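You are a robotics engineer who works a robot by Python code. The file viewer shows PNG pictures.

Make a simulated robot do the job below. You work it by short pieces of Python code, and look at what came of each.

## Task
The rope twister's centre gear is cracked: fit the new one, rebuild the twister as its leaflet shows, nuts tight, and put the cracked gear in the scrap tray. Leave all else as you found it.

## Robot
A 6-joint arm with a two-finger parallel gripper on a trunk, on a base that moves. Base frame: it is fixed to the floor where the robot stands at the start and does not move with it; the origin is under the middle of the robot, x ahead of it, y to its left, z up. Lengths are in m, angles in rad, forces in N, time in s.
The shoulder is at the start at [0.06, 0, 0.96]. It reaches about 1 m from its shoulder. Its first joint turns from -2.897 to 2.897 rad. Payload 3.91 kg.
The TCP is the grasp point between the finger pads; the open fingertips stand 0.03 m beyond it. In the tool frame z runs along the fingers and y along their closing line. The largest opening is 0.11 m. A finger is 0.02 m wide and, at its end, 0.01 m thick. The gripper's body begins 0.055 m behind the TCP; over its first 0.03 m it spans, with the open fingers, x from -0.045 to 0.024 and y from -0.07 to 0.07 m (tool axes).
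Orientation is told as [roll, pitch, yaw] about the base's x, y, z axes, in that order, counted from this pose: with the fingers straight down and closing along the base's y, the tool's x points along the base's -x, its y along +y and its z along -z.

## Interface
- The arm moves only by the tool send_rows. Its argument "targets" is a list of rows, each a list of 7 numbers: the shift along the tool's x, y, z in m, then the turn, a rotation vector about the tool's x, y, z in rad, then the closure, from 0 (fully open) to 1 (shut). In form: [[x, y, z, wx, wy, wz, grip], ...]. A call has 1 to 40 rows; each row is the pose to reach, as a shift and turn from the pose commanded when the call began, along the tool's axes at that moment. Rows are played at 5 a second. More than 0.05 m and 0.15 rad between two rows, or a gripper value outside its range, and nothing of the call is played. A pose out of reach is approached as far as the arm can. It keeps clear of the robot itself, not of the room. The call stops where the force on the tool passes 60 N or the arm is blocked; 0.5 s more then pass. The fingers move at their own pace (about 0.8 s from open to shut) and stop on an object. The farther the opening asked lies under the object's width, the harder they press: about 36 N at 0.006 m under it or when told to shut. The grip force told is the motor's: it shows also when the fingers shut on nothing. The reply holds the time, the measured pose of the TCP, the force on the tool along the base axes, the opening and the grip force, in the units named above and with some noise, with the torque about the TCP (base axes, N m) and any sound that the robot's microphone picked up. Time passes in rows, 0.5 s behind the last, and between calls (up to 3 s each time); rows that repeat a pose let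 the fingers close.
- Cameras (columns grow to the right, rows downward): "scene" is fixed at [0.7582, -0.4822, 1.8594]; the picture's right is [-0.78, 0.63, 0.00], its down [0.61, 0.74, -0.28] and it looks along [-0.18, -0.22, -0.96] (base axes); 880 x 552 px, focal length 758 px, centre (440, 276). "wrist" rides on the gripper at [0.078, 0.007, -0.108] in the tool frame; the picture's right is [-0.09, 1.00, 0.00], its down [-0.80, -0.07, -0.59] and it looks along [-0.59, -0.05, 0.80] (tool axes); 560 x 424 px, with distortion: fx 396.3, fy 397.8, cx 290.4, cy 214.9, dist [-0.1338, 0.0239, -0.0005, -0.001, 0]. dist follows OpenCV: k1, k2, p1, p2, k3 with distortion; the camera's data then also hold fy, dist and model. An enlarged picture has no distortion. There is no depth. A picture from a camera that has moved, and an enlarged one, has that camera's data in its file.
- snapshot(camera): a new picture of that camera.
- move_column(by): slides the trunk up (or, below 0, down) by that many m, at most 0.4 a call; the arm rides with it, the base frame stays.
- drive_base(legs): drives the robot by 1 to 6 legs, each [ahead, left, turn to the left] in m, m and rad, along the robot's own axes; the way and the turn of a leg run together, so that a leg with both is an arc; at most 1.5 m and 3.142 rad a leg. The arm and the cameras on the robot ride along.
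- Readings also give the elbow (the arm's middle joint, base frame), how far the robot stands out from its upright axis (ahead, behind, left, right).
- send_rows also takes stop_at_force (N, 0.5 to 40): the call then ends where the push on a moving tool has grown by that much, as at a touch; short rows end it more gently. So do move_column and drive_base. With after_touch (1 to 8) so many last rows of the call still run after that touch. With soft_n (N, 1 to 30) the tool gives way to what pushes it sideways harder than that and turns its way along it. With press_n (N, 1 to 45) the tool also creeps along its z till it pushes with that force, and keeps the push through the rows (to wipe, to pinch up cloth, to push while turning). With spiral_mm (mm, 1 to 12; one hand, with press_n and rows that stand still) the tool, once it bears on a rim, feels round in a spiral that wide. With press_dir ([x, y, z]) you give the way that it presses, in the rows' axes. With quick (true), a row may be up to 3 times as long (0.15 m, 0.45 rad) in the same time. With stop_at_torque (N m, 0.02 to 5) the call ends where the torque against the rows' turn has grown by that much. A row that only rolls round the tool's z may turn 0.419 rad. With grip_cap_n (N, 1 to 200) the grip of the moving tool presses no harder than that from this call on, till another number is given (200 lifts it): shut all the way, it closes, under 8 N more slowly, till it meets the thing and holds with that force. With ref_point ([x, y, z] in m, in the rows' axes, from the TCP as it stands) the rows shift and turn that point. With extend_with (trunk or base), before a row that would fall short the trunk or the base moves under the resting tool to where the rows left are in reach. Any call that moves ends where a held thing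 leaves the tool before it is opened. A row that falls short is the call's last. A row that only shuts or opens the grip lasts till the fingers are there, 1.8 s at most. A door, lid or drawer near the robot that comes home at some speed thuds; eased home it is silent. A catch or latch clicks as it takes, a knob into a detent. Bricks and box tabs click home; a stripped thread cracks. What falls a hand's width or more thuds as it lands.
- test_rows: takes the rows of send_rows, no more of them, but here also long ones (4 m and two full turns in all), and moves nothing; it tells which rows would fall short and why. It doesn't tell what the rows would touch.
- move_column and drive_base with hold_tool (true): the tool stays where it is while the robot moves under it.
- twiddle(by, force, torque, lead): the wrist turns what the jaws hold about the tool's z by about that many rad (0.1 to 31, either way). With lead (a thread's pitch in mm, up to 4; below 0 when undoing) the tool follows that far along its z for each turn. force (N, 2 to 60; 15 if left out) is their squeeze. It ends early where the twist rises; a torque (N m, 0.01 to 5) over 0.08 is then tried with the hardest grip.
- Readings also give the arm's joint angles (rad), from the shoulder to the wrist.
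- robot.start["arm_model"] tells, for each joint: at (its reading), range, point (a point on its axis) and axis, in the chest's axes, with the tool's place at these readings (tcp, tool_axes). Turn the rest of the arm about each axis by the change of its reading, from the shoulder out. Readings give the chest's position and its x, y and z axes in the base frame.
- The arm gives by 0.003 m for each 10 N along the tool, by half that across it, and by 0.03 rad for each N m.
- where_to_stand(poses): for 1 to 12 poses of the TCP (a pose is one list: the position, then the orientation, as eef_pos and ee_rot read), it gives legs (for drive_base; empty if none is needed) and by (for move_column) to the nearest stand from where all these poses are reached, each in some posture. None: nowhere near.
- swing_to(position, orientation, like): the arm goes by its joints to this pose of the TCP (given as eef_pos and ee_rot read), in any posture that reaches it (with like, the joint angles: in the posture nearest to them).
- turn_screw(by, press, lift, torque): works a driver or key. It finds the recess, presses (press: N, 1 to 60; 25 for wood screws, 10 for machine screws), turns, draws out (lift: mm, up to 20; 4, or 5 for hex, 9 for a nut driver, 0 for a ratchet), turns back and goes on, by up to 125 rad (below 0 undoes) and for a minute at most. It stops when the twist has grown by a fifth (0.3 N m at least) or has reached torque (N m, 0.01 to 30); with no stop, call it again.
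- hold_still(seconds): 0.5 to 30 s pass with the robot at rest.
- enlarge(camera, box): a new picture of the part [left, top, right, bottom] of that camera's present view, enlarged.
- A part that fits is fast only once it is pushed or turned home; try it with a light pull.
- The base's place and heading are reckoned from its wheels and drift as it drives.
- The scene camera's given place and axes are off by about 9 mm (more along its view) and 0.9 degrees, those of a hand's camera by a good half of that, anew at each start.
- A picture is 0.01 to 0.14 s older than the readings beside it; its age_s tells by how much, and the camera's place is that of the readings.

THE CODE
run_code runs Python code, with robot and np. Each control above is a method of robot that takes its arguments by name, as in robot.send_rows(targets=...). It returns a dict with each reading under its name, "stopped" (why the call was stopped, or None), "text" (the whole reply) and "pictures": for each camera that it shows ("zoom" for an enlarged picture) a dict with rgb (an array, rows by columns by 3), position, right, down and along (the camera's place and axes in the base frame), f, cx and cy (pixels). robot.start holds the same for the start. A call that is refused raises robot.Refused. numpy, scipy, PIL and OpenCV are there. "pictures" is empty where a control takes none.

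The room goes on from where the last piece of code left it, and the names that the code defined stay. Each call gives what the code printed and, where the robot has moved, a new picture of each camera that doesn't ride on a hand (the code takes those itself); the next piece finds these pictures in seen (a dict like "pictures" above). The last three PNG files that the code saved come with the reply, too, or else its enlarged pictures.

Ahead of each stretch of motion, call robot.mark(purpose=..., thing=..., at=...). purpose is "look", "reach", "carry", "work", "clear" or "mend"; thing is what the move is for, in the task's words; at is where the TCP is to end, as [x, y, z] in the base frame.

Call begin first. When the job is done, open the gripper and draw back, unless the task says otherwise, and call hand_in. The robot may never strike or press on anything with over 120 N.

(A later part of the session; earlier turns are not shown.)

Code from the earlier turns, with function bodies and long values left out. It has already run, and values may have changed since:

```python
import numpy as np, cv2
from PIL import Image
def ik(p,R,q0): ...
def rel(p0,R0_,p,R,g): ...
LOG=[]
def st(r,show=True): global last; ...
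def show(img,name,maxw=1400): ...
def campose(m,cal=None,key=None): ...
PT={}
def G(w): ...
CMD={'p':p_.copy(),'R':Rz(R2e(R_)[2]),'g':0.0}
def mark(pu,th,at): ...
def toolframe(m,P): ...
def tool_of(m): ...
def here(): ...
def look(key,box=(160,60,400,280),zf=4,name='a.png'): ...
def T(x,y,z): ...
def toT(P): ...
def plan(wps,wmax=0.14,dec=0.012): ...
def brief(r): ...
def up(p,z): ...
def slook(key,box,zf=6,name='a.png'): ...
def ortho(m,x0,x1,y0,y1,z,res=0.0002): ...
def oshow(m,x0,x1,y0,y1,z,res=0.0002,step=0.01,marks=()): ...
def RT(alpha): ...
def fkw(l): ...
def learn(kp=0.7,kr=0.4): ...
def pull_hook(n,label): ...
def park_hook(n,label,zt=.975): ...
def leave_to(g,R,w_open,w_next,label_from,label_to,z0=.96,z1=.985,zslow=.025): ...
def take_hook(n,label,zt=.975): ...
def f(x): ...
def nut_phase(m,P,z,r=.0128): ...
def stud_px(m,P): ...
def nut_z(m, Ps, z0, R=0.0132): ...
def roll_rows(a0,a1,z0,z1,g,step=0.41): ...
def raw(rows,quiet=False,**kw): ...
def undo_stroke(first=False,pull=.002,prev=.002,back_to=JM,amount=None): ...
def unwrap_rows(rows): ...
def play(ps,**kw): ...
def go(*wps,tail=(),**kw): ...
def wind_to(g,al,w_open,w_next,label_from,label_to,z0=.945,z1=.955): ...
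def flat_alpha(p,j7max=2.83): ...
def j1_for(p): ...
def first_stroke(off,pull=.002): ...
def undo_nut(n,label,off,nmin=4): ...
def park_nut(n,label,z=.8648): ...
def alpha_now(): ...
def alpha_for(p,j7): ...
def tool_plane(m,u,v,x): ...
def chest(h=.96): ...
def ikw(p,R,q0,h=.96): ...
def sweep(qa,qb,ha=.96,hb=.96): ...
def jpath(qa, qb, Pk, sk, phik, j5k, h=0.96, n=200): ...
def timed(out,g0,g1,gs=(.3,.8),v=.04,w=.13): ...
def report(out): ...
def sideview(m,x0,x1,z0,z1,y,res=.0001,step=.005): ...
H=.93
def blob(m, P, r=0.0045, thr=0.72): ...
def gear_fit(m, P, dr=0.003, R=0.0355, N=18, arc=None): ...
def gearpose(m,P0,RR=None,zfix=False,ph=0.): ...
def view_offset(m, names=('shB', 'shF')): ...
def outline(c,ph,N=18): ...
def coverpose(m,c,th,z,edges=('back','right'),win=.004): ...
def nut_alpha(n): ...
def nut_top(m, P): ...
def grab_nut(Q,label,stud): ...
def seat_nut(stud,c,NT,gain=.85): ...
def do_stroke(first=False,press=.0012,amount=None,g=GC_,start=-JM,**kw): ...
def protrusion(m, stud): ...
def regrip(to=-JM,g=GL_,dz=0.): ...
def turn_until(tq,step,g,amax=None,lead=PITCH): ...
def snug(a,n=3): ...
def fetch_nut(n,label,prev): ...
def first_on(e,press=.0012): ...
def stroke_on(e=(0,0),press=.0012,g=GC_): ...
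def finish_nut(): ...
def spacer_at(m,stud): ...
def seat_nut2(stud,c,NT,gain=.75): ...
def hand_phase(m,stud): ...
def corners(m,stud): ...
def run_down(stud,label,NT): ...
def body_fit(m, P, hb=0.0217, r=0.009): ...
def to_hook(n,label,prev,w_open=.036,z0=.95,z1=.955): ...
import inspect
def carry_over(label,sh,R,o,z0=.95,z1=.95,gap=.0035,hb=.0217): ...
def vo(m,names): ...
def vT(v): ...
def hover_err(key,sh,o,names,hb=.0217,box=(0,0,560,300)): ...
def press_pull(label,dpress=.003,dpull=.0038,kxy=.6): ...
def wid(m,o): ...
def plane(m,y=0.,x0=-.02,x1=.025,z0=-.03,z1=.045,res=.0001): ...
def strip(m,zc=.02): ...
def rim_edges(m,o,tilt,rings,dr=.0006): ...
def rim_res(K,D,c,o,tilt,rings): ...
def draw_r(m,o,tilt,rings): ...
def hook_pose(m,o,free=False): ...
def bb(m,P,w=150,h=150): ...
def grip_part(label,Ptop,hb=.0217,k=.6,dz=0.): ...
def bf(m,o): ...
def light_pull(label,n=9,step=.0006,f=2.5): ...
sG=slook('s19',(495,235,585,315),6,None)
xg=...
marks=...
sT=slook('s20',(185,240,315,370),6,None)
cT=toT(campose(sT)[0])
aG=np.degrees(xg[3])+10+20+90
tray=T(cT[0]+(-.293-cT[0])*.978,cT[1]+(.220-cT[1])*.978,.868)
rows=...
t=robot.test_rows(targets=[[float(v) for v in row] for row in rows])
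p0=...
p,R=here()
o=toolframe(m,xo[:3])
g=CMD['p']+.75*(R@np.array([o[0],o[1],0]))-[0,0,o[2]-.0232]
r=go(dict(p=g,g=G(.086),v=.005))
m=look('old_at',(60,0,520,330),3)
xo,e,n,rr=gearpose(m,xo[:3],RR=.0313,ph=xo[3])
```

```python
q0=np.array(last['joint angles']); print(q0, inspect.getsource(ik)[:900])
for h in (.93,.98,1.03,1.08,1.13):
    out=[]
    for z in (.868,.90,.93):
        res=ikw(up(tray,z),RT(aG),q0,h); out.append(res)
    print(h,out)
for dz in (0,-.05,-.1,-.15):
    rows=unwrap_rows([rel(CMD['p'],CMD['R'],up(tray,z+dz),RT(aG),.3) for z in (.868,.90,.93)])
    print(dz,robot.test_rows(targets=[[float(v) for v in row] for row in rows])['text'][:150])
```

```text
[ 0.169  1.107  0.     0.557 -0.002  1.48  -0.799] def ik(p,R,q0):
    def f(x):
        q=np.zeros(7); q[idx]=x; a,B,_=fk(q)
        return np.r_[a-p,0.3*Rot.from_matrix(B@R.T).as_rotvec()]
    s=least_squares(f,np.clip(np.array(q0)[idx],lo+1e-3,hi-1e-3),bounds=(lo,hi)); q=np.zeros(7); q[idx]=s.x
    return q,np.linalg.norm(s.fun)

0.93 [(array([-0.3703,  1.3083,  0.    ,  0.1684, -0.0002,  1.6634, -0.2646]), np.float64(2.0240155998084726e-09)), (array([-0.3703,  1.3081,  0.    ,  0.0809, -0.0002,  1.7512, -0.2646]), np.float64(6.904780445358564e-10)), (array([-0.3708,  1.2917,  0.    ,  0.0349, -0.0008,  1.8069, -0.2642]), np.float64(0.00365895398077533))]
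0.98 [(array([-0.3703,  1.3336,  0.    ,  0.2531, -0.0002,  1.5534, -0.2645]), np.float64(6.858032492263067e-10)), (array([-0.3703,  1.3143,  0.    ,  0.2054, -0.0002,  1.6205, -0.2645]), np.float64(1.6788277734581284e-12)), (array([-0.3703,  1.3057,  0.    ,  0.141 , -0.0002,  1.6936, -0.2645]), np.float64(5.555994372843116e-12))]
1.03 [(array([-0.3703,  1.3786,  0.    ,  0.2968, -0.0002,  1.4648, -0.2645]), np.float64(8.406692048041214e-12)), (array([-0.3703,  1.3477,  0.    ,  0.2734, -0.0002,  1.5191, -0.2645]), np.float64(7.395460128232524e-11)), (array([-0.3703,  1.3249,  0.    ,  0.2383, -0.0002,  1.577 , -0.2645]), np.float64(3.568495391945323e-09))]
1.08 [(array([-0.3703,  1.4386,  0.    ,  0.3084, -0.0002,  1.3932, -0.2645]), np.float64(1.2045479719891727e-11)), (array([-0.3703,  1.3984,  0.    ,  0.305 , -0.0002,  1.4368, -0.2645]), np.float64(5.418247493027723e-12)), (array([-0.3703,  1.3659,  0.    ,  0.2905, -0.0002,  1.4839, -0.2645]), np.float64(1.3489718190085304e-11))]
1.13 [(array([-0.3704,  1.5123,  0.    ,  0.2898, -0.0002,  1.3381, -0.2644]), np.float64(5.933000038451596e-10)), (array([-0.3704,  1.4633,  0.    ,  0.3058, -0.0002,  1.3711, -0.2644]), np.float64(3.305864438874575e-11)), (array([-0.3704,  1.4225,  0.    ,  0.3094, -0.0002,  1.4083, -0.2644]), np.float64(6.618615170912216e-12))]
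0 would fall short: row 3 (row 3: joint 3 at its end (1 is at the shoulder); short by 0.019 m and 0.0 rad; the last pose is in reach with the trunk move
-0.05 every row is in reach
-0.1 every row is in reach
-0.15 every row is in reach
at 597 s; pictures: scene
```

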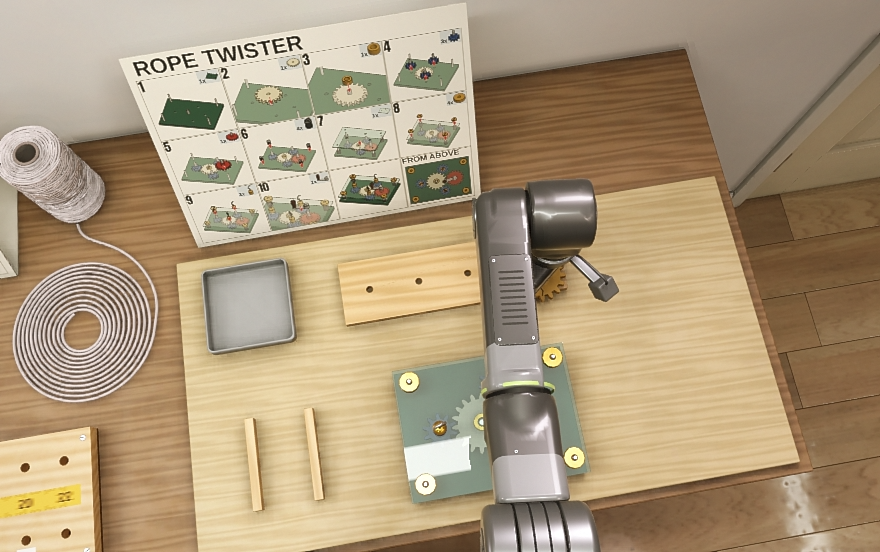

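```python
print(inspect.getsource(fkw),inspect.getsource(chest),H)
mark('reach','cracked gear',CMD['p']); r=play([(CMD['p'],CMD['R'],G(.072))])
m=look('old_in',(60,0,520,330),3); xo,e,n,rr=gearpose(m,xo[:3],RR=.0313,ph=xo[3]); oG=toolframe(m,xo[:3]); print(toT(xo[:3]),np.degrees(xo[3]),e,n,oG*1e3)
```

```text
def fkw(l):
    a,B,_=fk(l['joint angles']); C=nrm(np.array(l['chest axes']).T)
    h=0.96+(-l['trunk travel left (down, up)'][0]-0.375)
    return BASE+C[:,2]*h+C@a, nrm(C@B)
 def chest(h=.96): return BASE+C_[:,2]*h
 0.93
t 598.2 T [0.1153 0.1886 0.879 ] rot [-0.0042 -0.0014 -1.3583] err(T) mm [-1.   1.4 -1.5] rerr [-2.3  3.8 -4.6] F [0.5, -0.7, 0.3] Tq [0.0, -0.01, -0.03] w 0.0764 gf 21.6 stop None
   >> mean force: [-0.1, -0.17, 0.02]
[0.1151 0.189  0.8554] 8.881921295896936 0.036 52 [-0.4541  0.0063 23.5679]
at 598 s; pictures: scene, a.png
```

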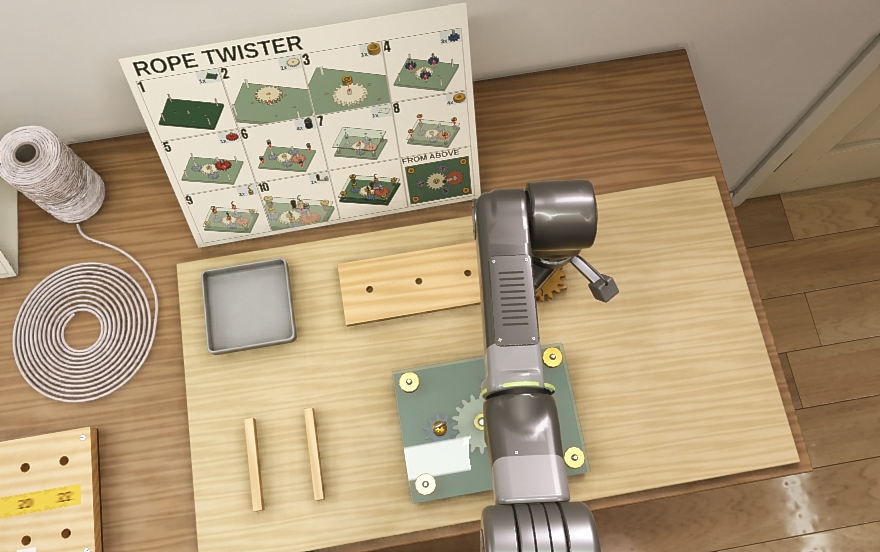

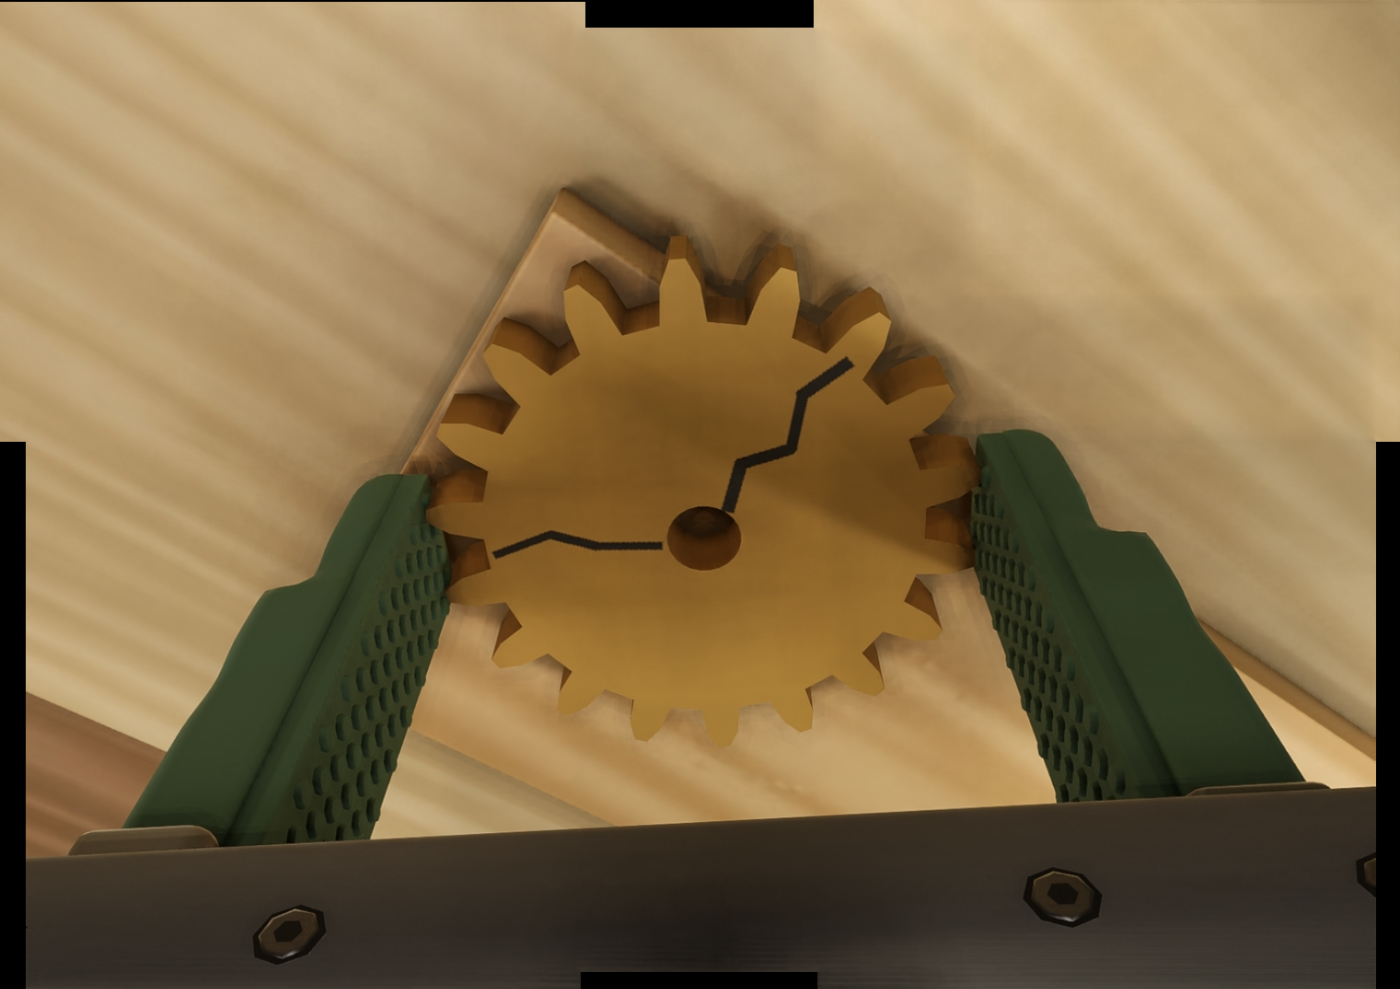

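```python
g=up(tray,.897); mark('carry','cracked gear',up(tray,.869))
r=st(robot.move_column(by=.055),False); CMD['p']=CMD['p']+[0,0,.055]; H+=.055; brief(r); learn(.5,0)
if not r['stopped'] and .074<last['width']<.079:
    m=look('old_in',(120,60,440,300),2,None); p,R=tool_of(m); xo,e,n,rr=gearpose(m,p+R@oG,RR=.0313,ph=xo[3]); o2=toolframe(m,xo[:3]); print(o2*1e3,e,n)
    if np.linalg.norm(o2-oG)<.002:
        r=go(dict(p=up(tray,.922),R=RT(aG),v=.04,r=.02),dict(p=g,v=.015))
        m=look('over_tray',(0,0,560,330),2.5,'a.png'); p,R=tool_of(m); xo,e,n,rr=gearpose(m,p+R@oG,RR=.0313,ph=xo[3]); print(toolframe(m,xo[:3])*1e3,e,n)
        show(oshow(m,-.38,-.20,.12,.30,.855,.0002,.02,[toT(tray),toT(p)]),'b.png')
```

```text
t 599.5 T [0.1154 0.189  0.9346] rot [-0.0041 -0.0014 -1.3583] err(T) mm [-0.9  1.8 -0.9] rerr [-2.2  3.7 -4.6] F [0.9, 0.3, 0.6] Tq [0.01, -0.01, -0.02] w 0.0764 gf 21.8 stop None
[-0.452   0.0331 23.5796] 0.047 50
t 603.5 T [-0.2894  0.2144  0.8973] rot [ 0.0007 -0.0039 -1.3584] err(T) mm [-1.3  1.3  0.3] rerr [-3.6 -1.5 -4.8] F [0.1, 1.0, -1.4] Tq [0.0, -0.03, 0.04] w 0.0764 gf 21.9 stop None
[-0.3999  0.0299 23.4347] 0.055 54
at 603 s; pictures: scene, a.png, b.png
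```

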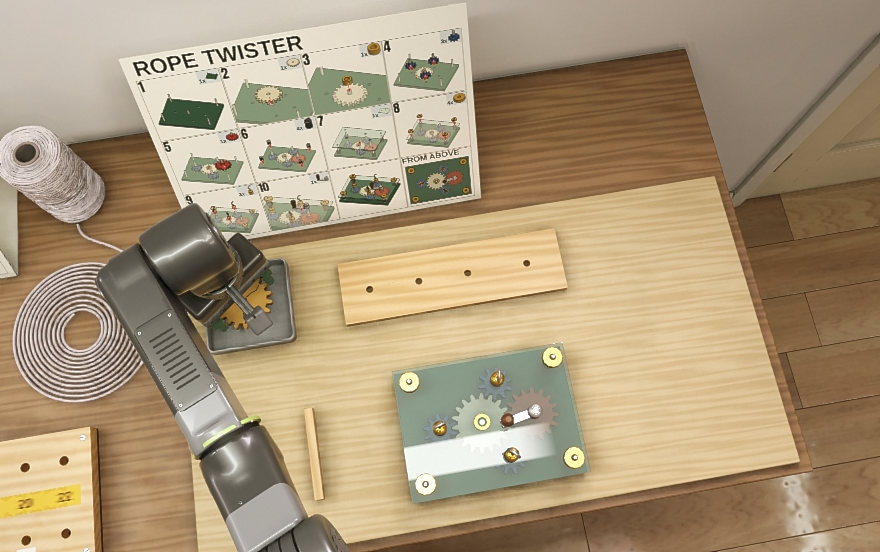

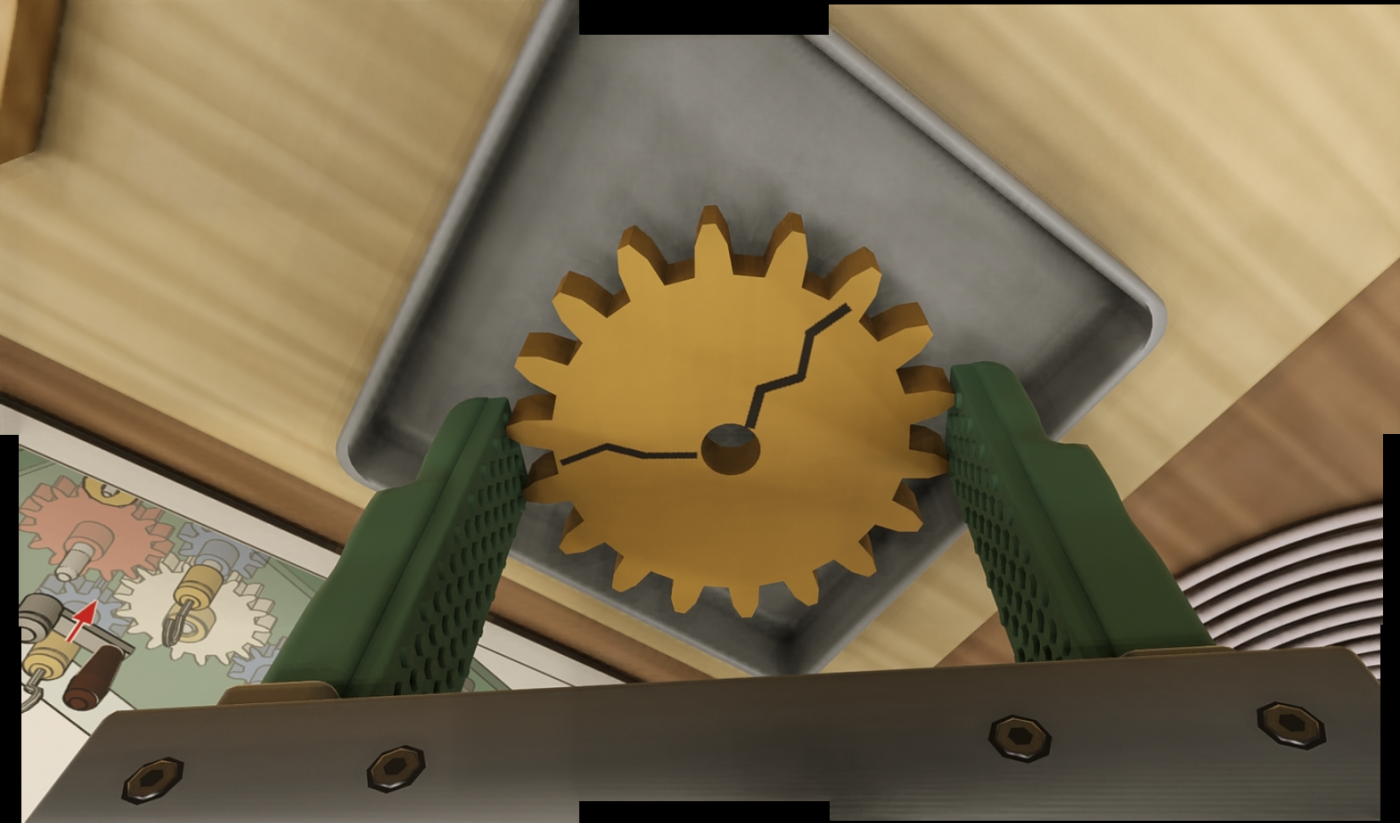

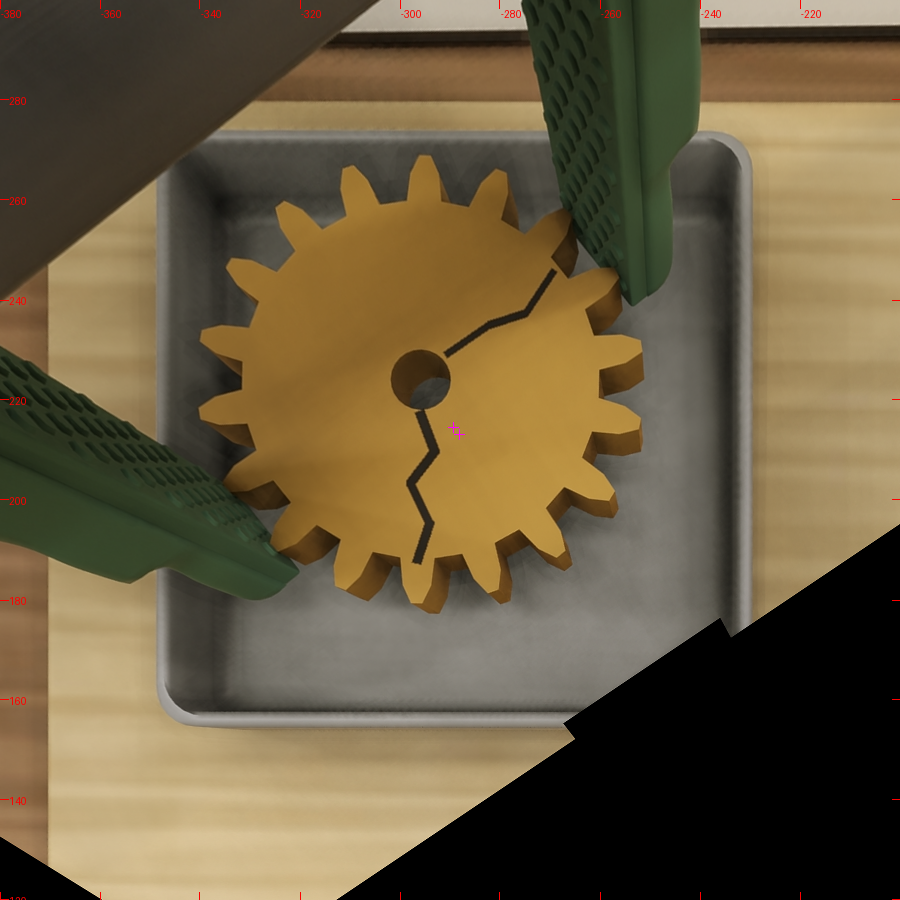

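```python
p0=CMD['p'].copy(); mark('carry','cracked gear',up(p0,.869))
r=go(dict(p=up(p0,.874),v=.005),dict(p=up(p0,.861),v=.002),stop_at_force=3.5)
m=look('in_tray',(0,0,560,330),2.5,'a.png'); p,R=tool_of(m); xo,e,n,rr=gearpose(m,p+R@oG,RR=.0313,ph=xo[3]); print(toT(xo[:3]),toolframe(m,xo[:3])*1e3,e,n)
```

```text
t 605.8 T [-0.2893  0.2142  0.8684] rot [ 0.0014 -0.001  -1.3585] err(T) mm [-1.2  1.   7.4] rerr [-0.7 -1.6 -4.9] F [0.1, 0.7, 0.6] Tq [0.02, 0.01, -0.02] w 0.0764 gf 21.7 stop stopped in row 9: the force on the tool changed by as much as was asked; the commanded pose now lies on the row's line, as far along as the tool got
   >> stopped in row 9: the force on the tool changed by as much as was asked; the commanded pose now lies on the row's line, as far along as the tool got
[-0.2897  0.2146  0.8448] [-0.5268  0.028  23.6374] 0.019 54
at 606 s; pictures: scene, a.png
```

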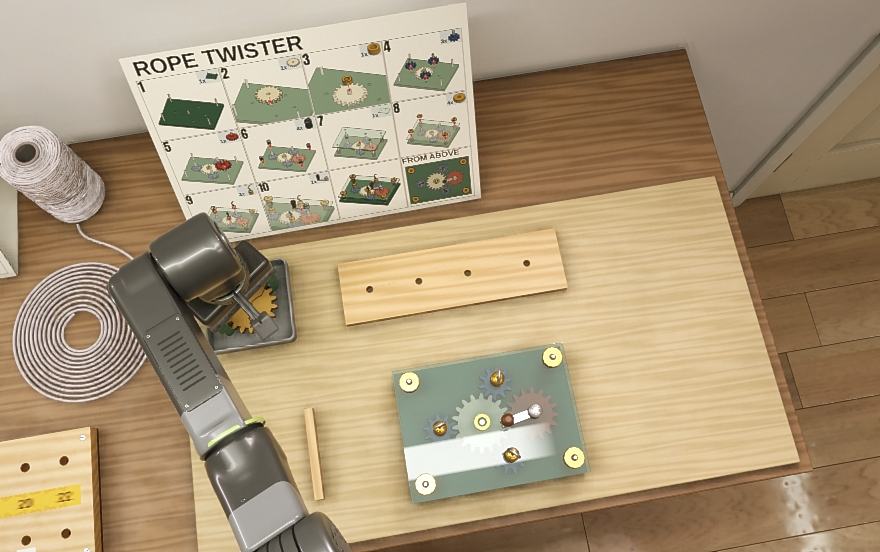

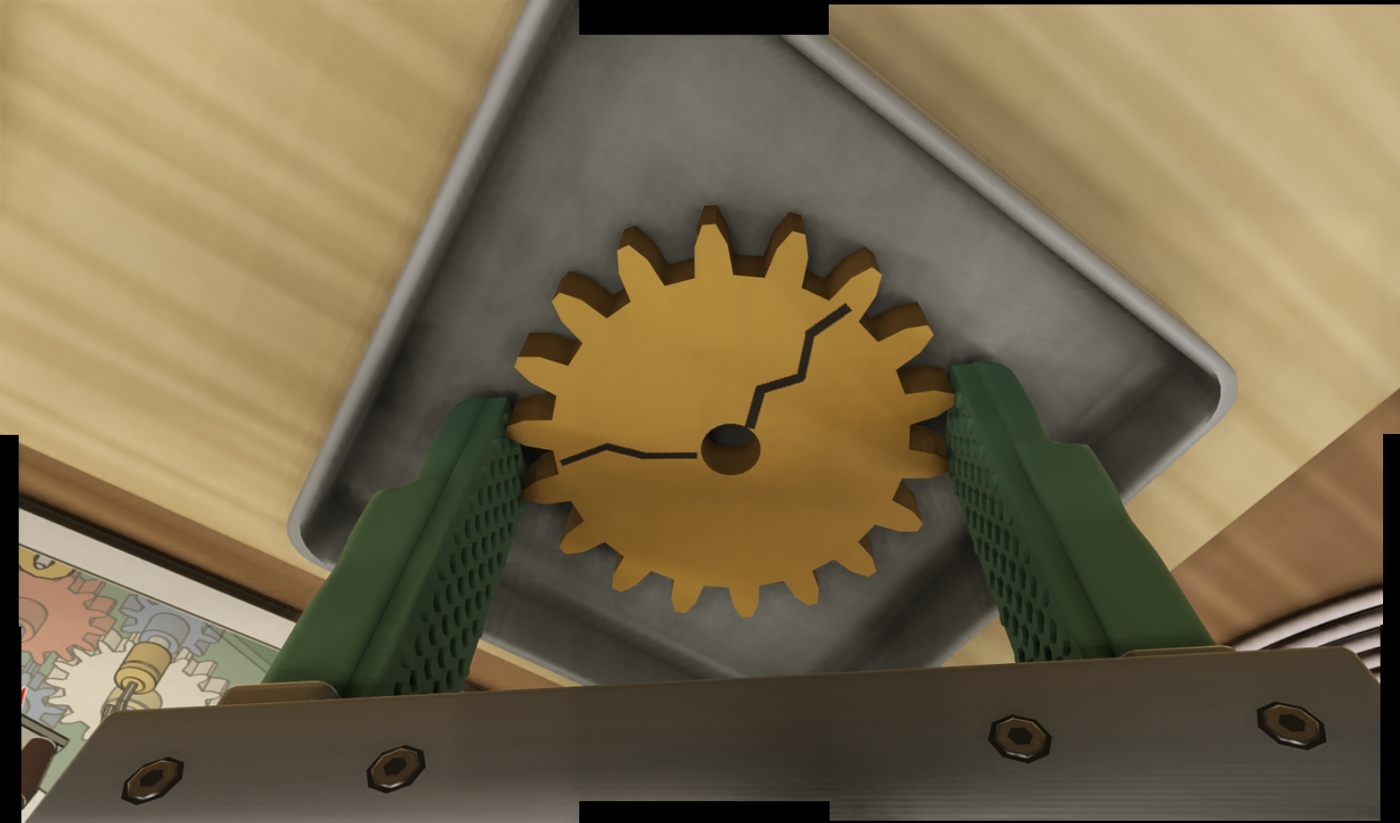

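```python
p0=CMD['p'].copy(); end=T(-.25,.02,1.02); mark('clear','cracked gear',end)
r=play([(p0,CMD['R'],G(.086))]); learn(.5,.3); p0=CMD['p'].copy()
r=go(dict(p=up(p0,.925),v=.025,r=.02),dict(p=end,g=0.))
f1=slook('final',(380,330,600,515),5,'a.png')
f2=slook('final_tray',(185,240,315,370),5,'b.png')
for n in ['stBL','stBR','stFL','stFR']: print(n,vT(blob(f1,PT[n],r=.0035)[0]-PT[n])*1e3)
print(robot.start['pictures']['scene']['rgb'].shape); Image.fromarray(robot.start['pictures']['scene']['rgb']).save('c.png')
```

```text
t 606.6 T [-0.2889  0.2143  0.8693] rot [-0.0003  0.0005 -1.3585] err(T) mm [-0.8  1.1  0.8] rerr [ 0.4  0.4 -4.8] F [0.1, 0.2, 0.0] Tq [-0.02, 0.0, -0.03] w 0.0867 gf 0.0 stop None
   >> mean force: [-0.27, -0.43, 0.18]
t 609.0 T [-0.2477  0.0203  1.0206] rot [-0.0014 -0.0044 -1.3585] err(T) mm [2.3 0.3 0.6] rerr [-4.7  0.3 -3.4] F [-0.1, 0.3, -0.3] Tq [0.01, 0.05, -0.05] w 0.1074 gf 0.0 stop None
stBL [-0.0509  0.0051  0.    ]
stBR [-0.0334  0.0832  0.    ]
stFL [0.1186 0.0076 0.    ]
stFR [0.0819 0.147  0.    ]
(552, 880, 3)
at 609 s; pictures: scene, a.png, b.png, c.png
```

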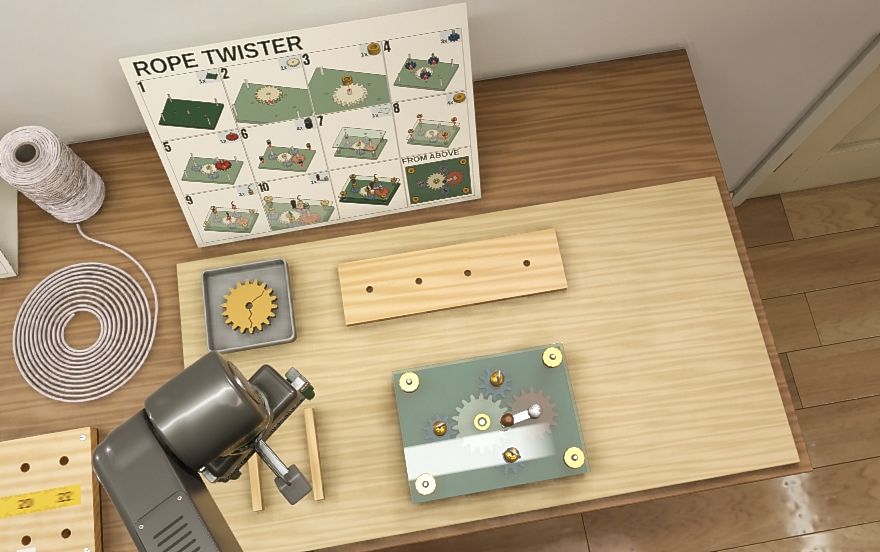

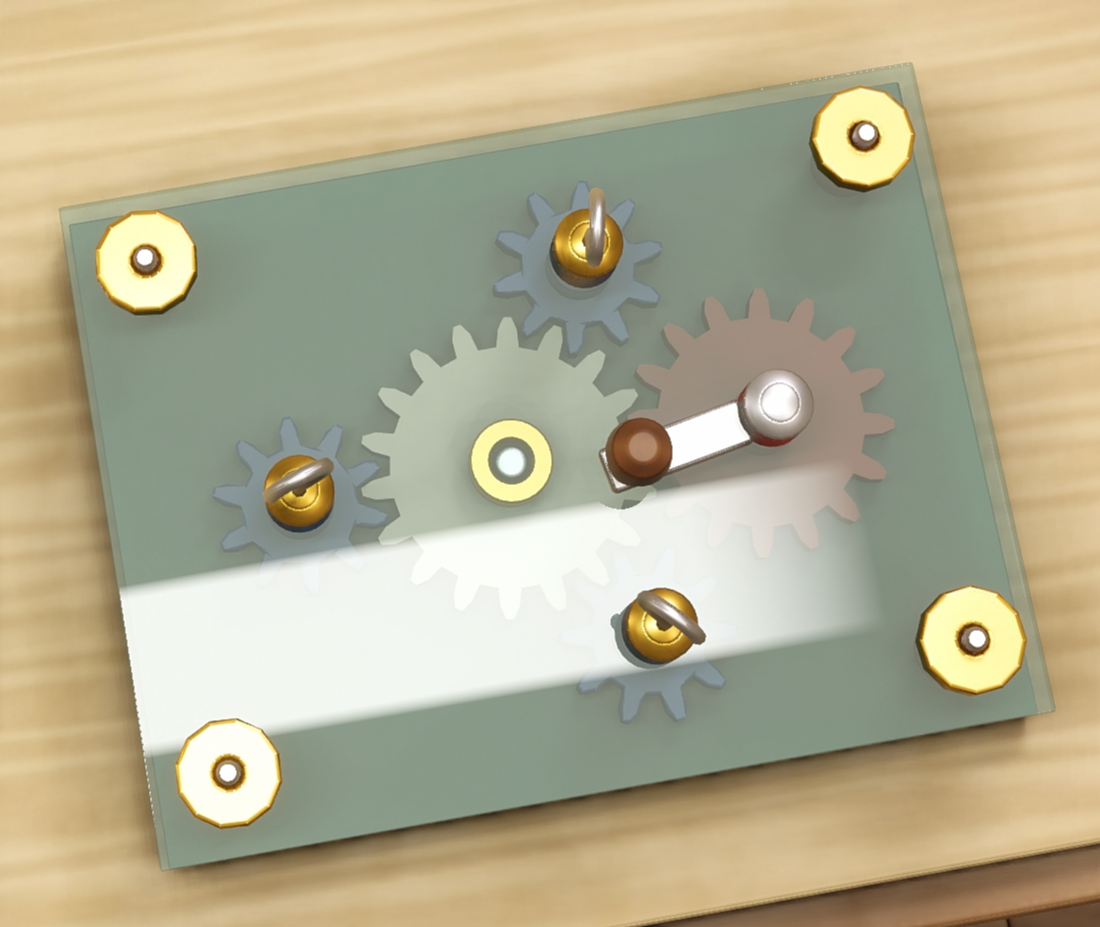

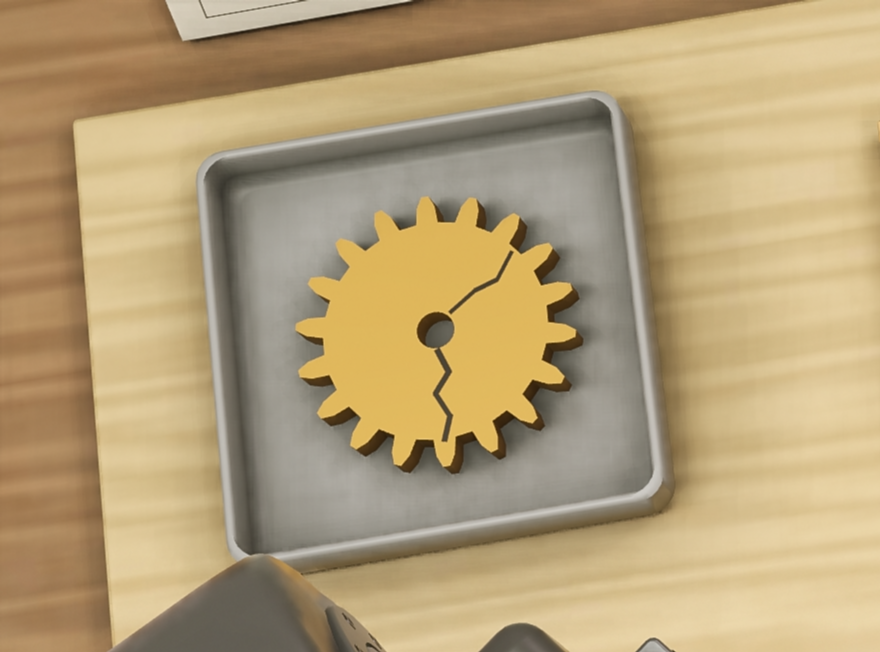

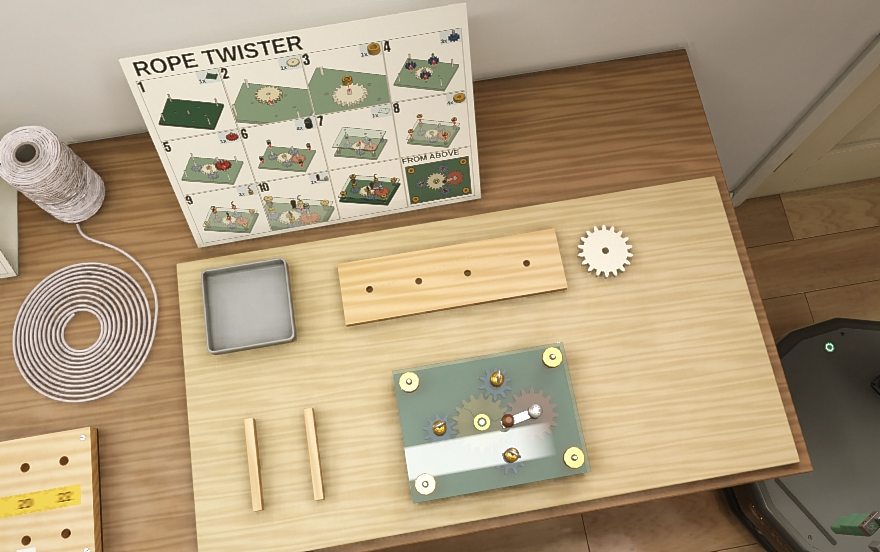

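```python
import re
print(type(LOG),len(LOG),type(LOG[-1]))
for l in LOG:
    t=l['text'] if isinstance(l,dict) else str(l)
    h=re.findall(r'heard: [^\n\\]*',t)
    if h: print(l.get('time_s') if isinstance(l,dict) else '',h)
```

```text
<class 'list'> 191 <class 'dict'>
14.8 ['heard: pop']
24.9 ['heard: pop']
36.0 ['heard: pop']
43.9 ['heard: pop']
547.7 ['heard: snap']
559.3 ['heard: snap']
561.2 ['heard: pop']
570.9 ['heard: snap']
577.9 ['heard: snap']
589.4 ['heard: snap']
at 609 s; pictures: none, as the robot has not moved
```

Request:
hand_in()

```text
Handed in.
```

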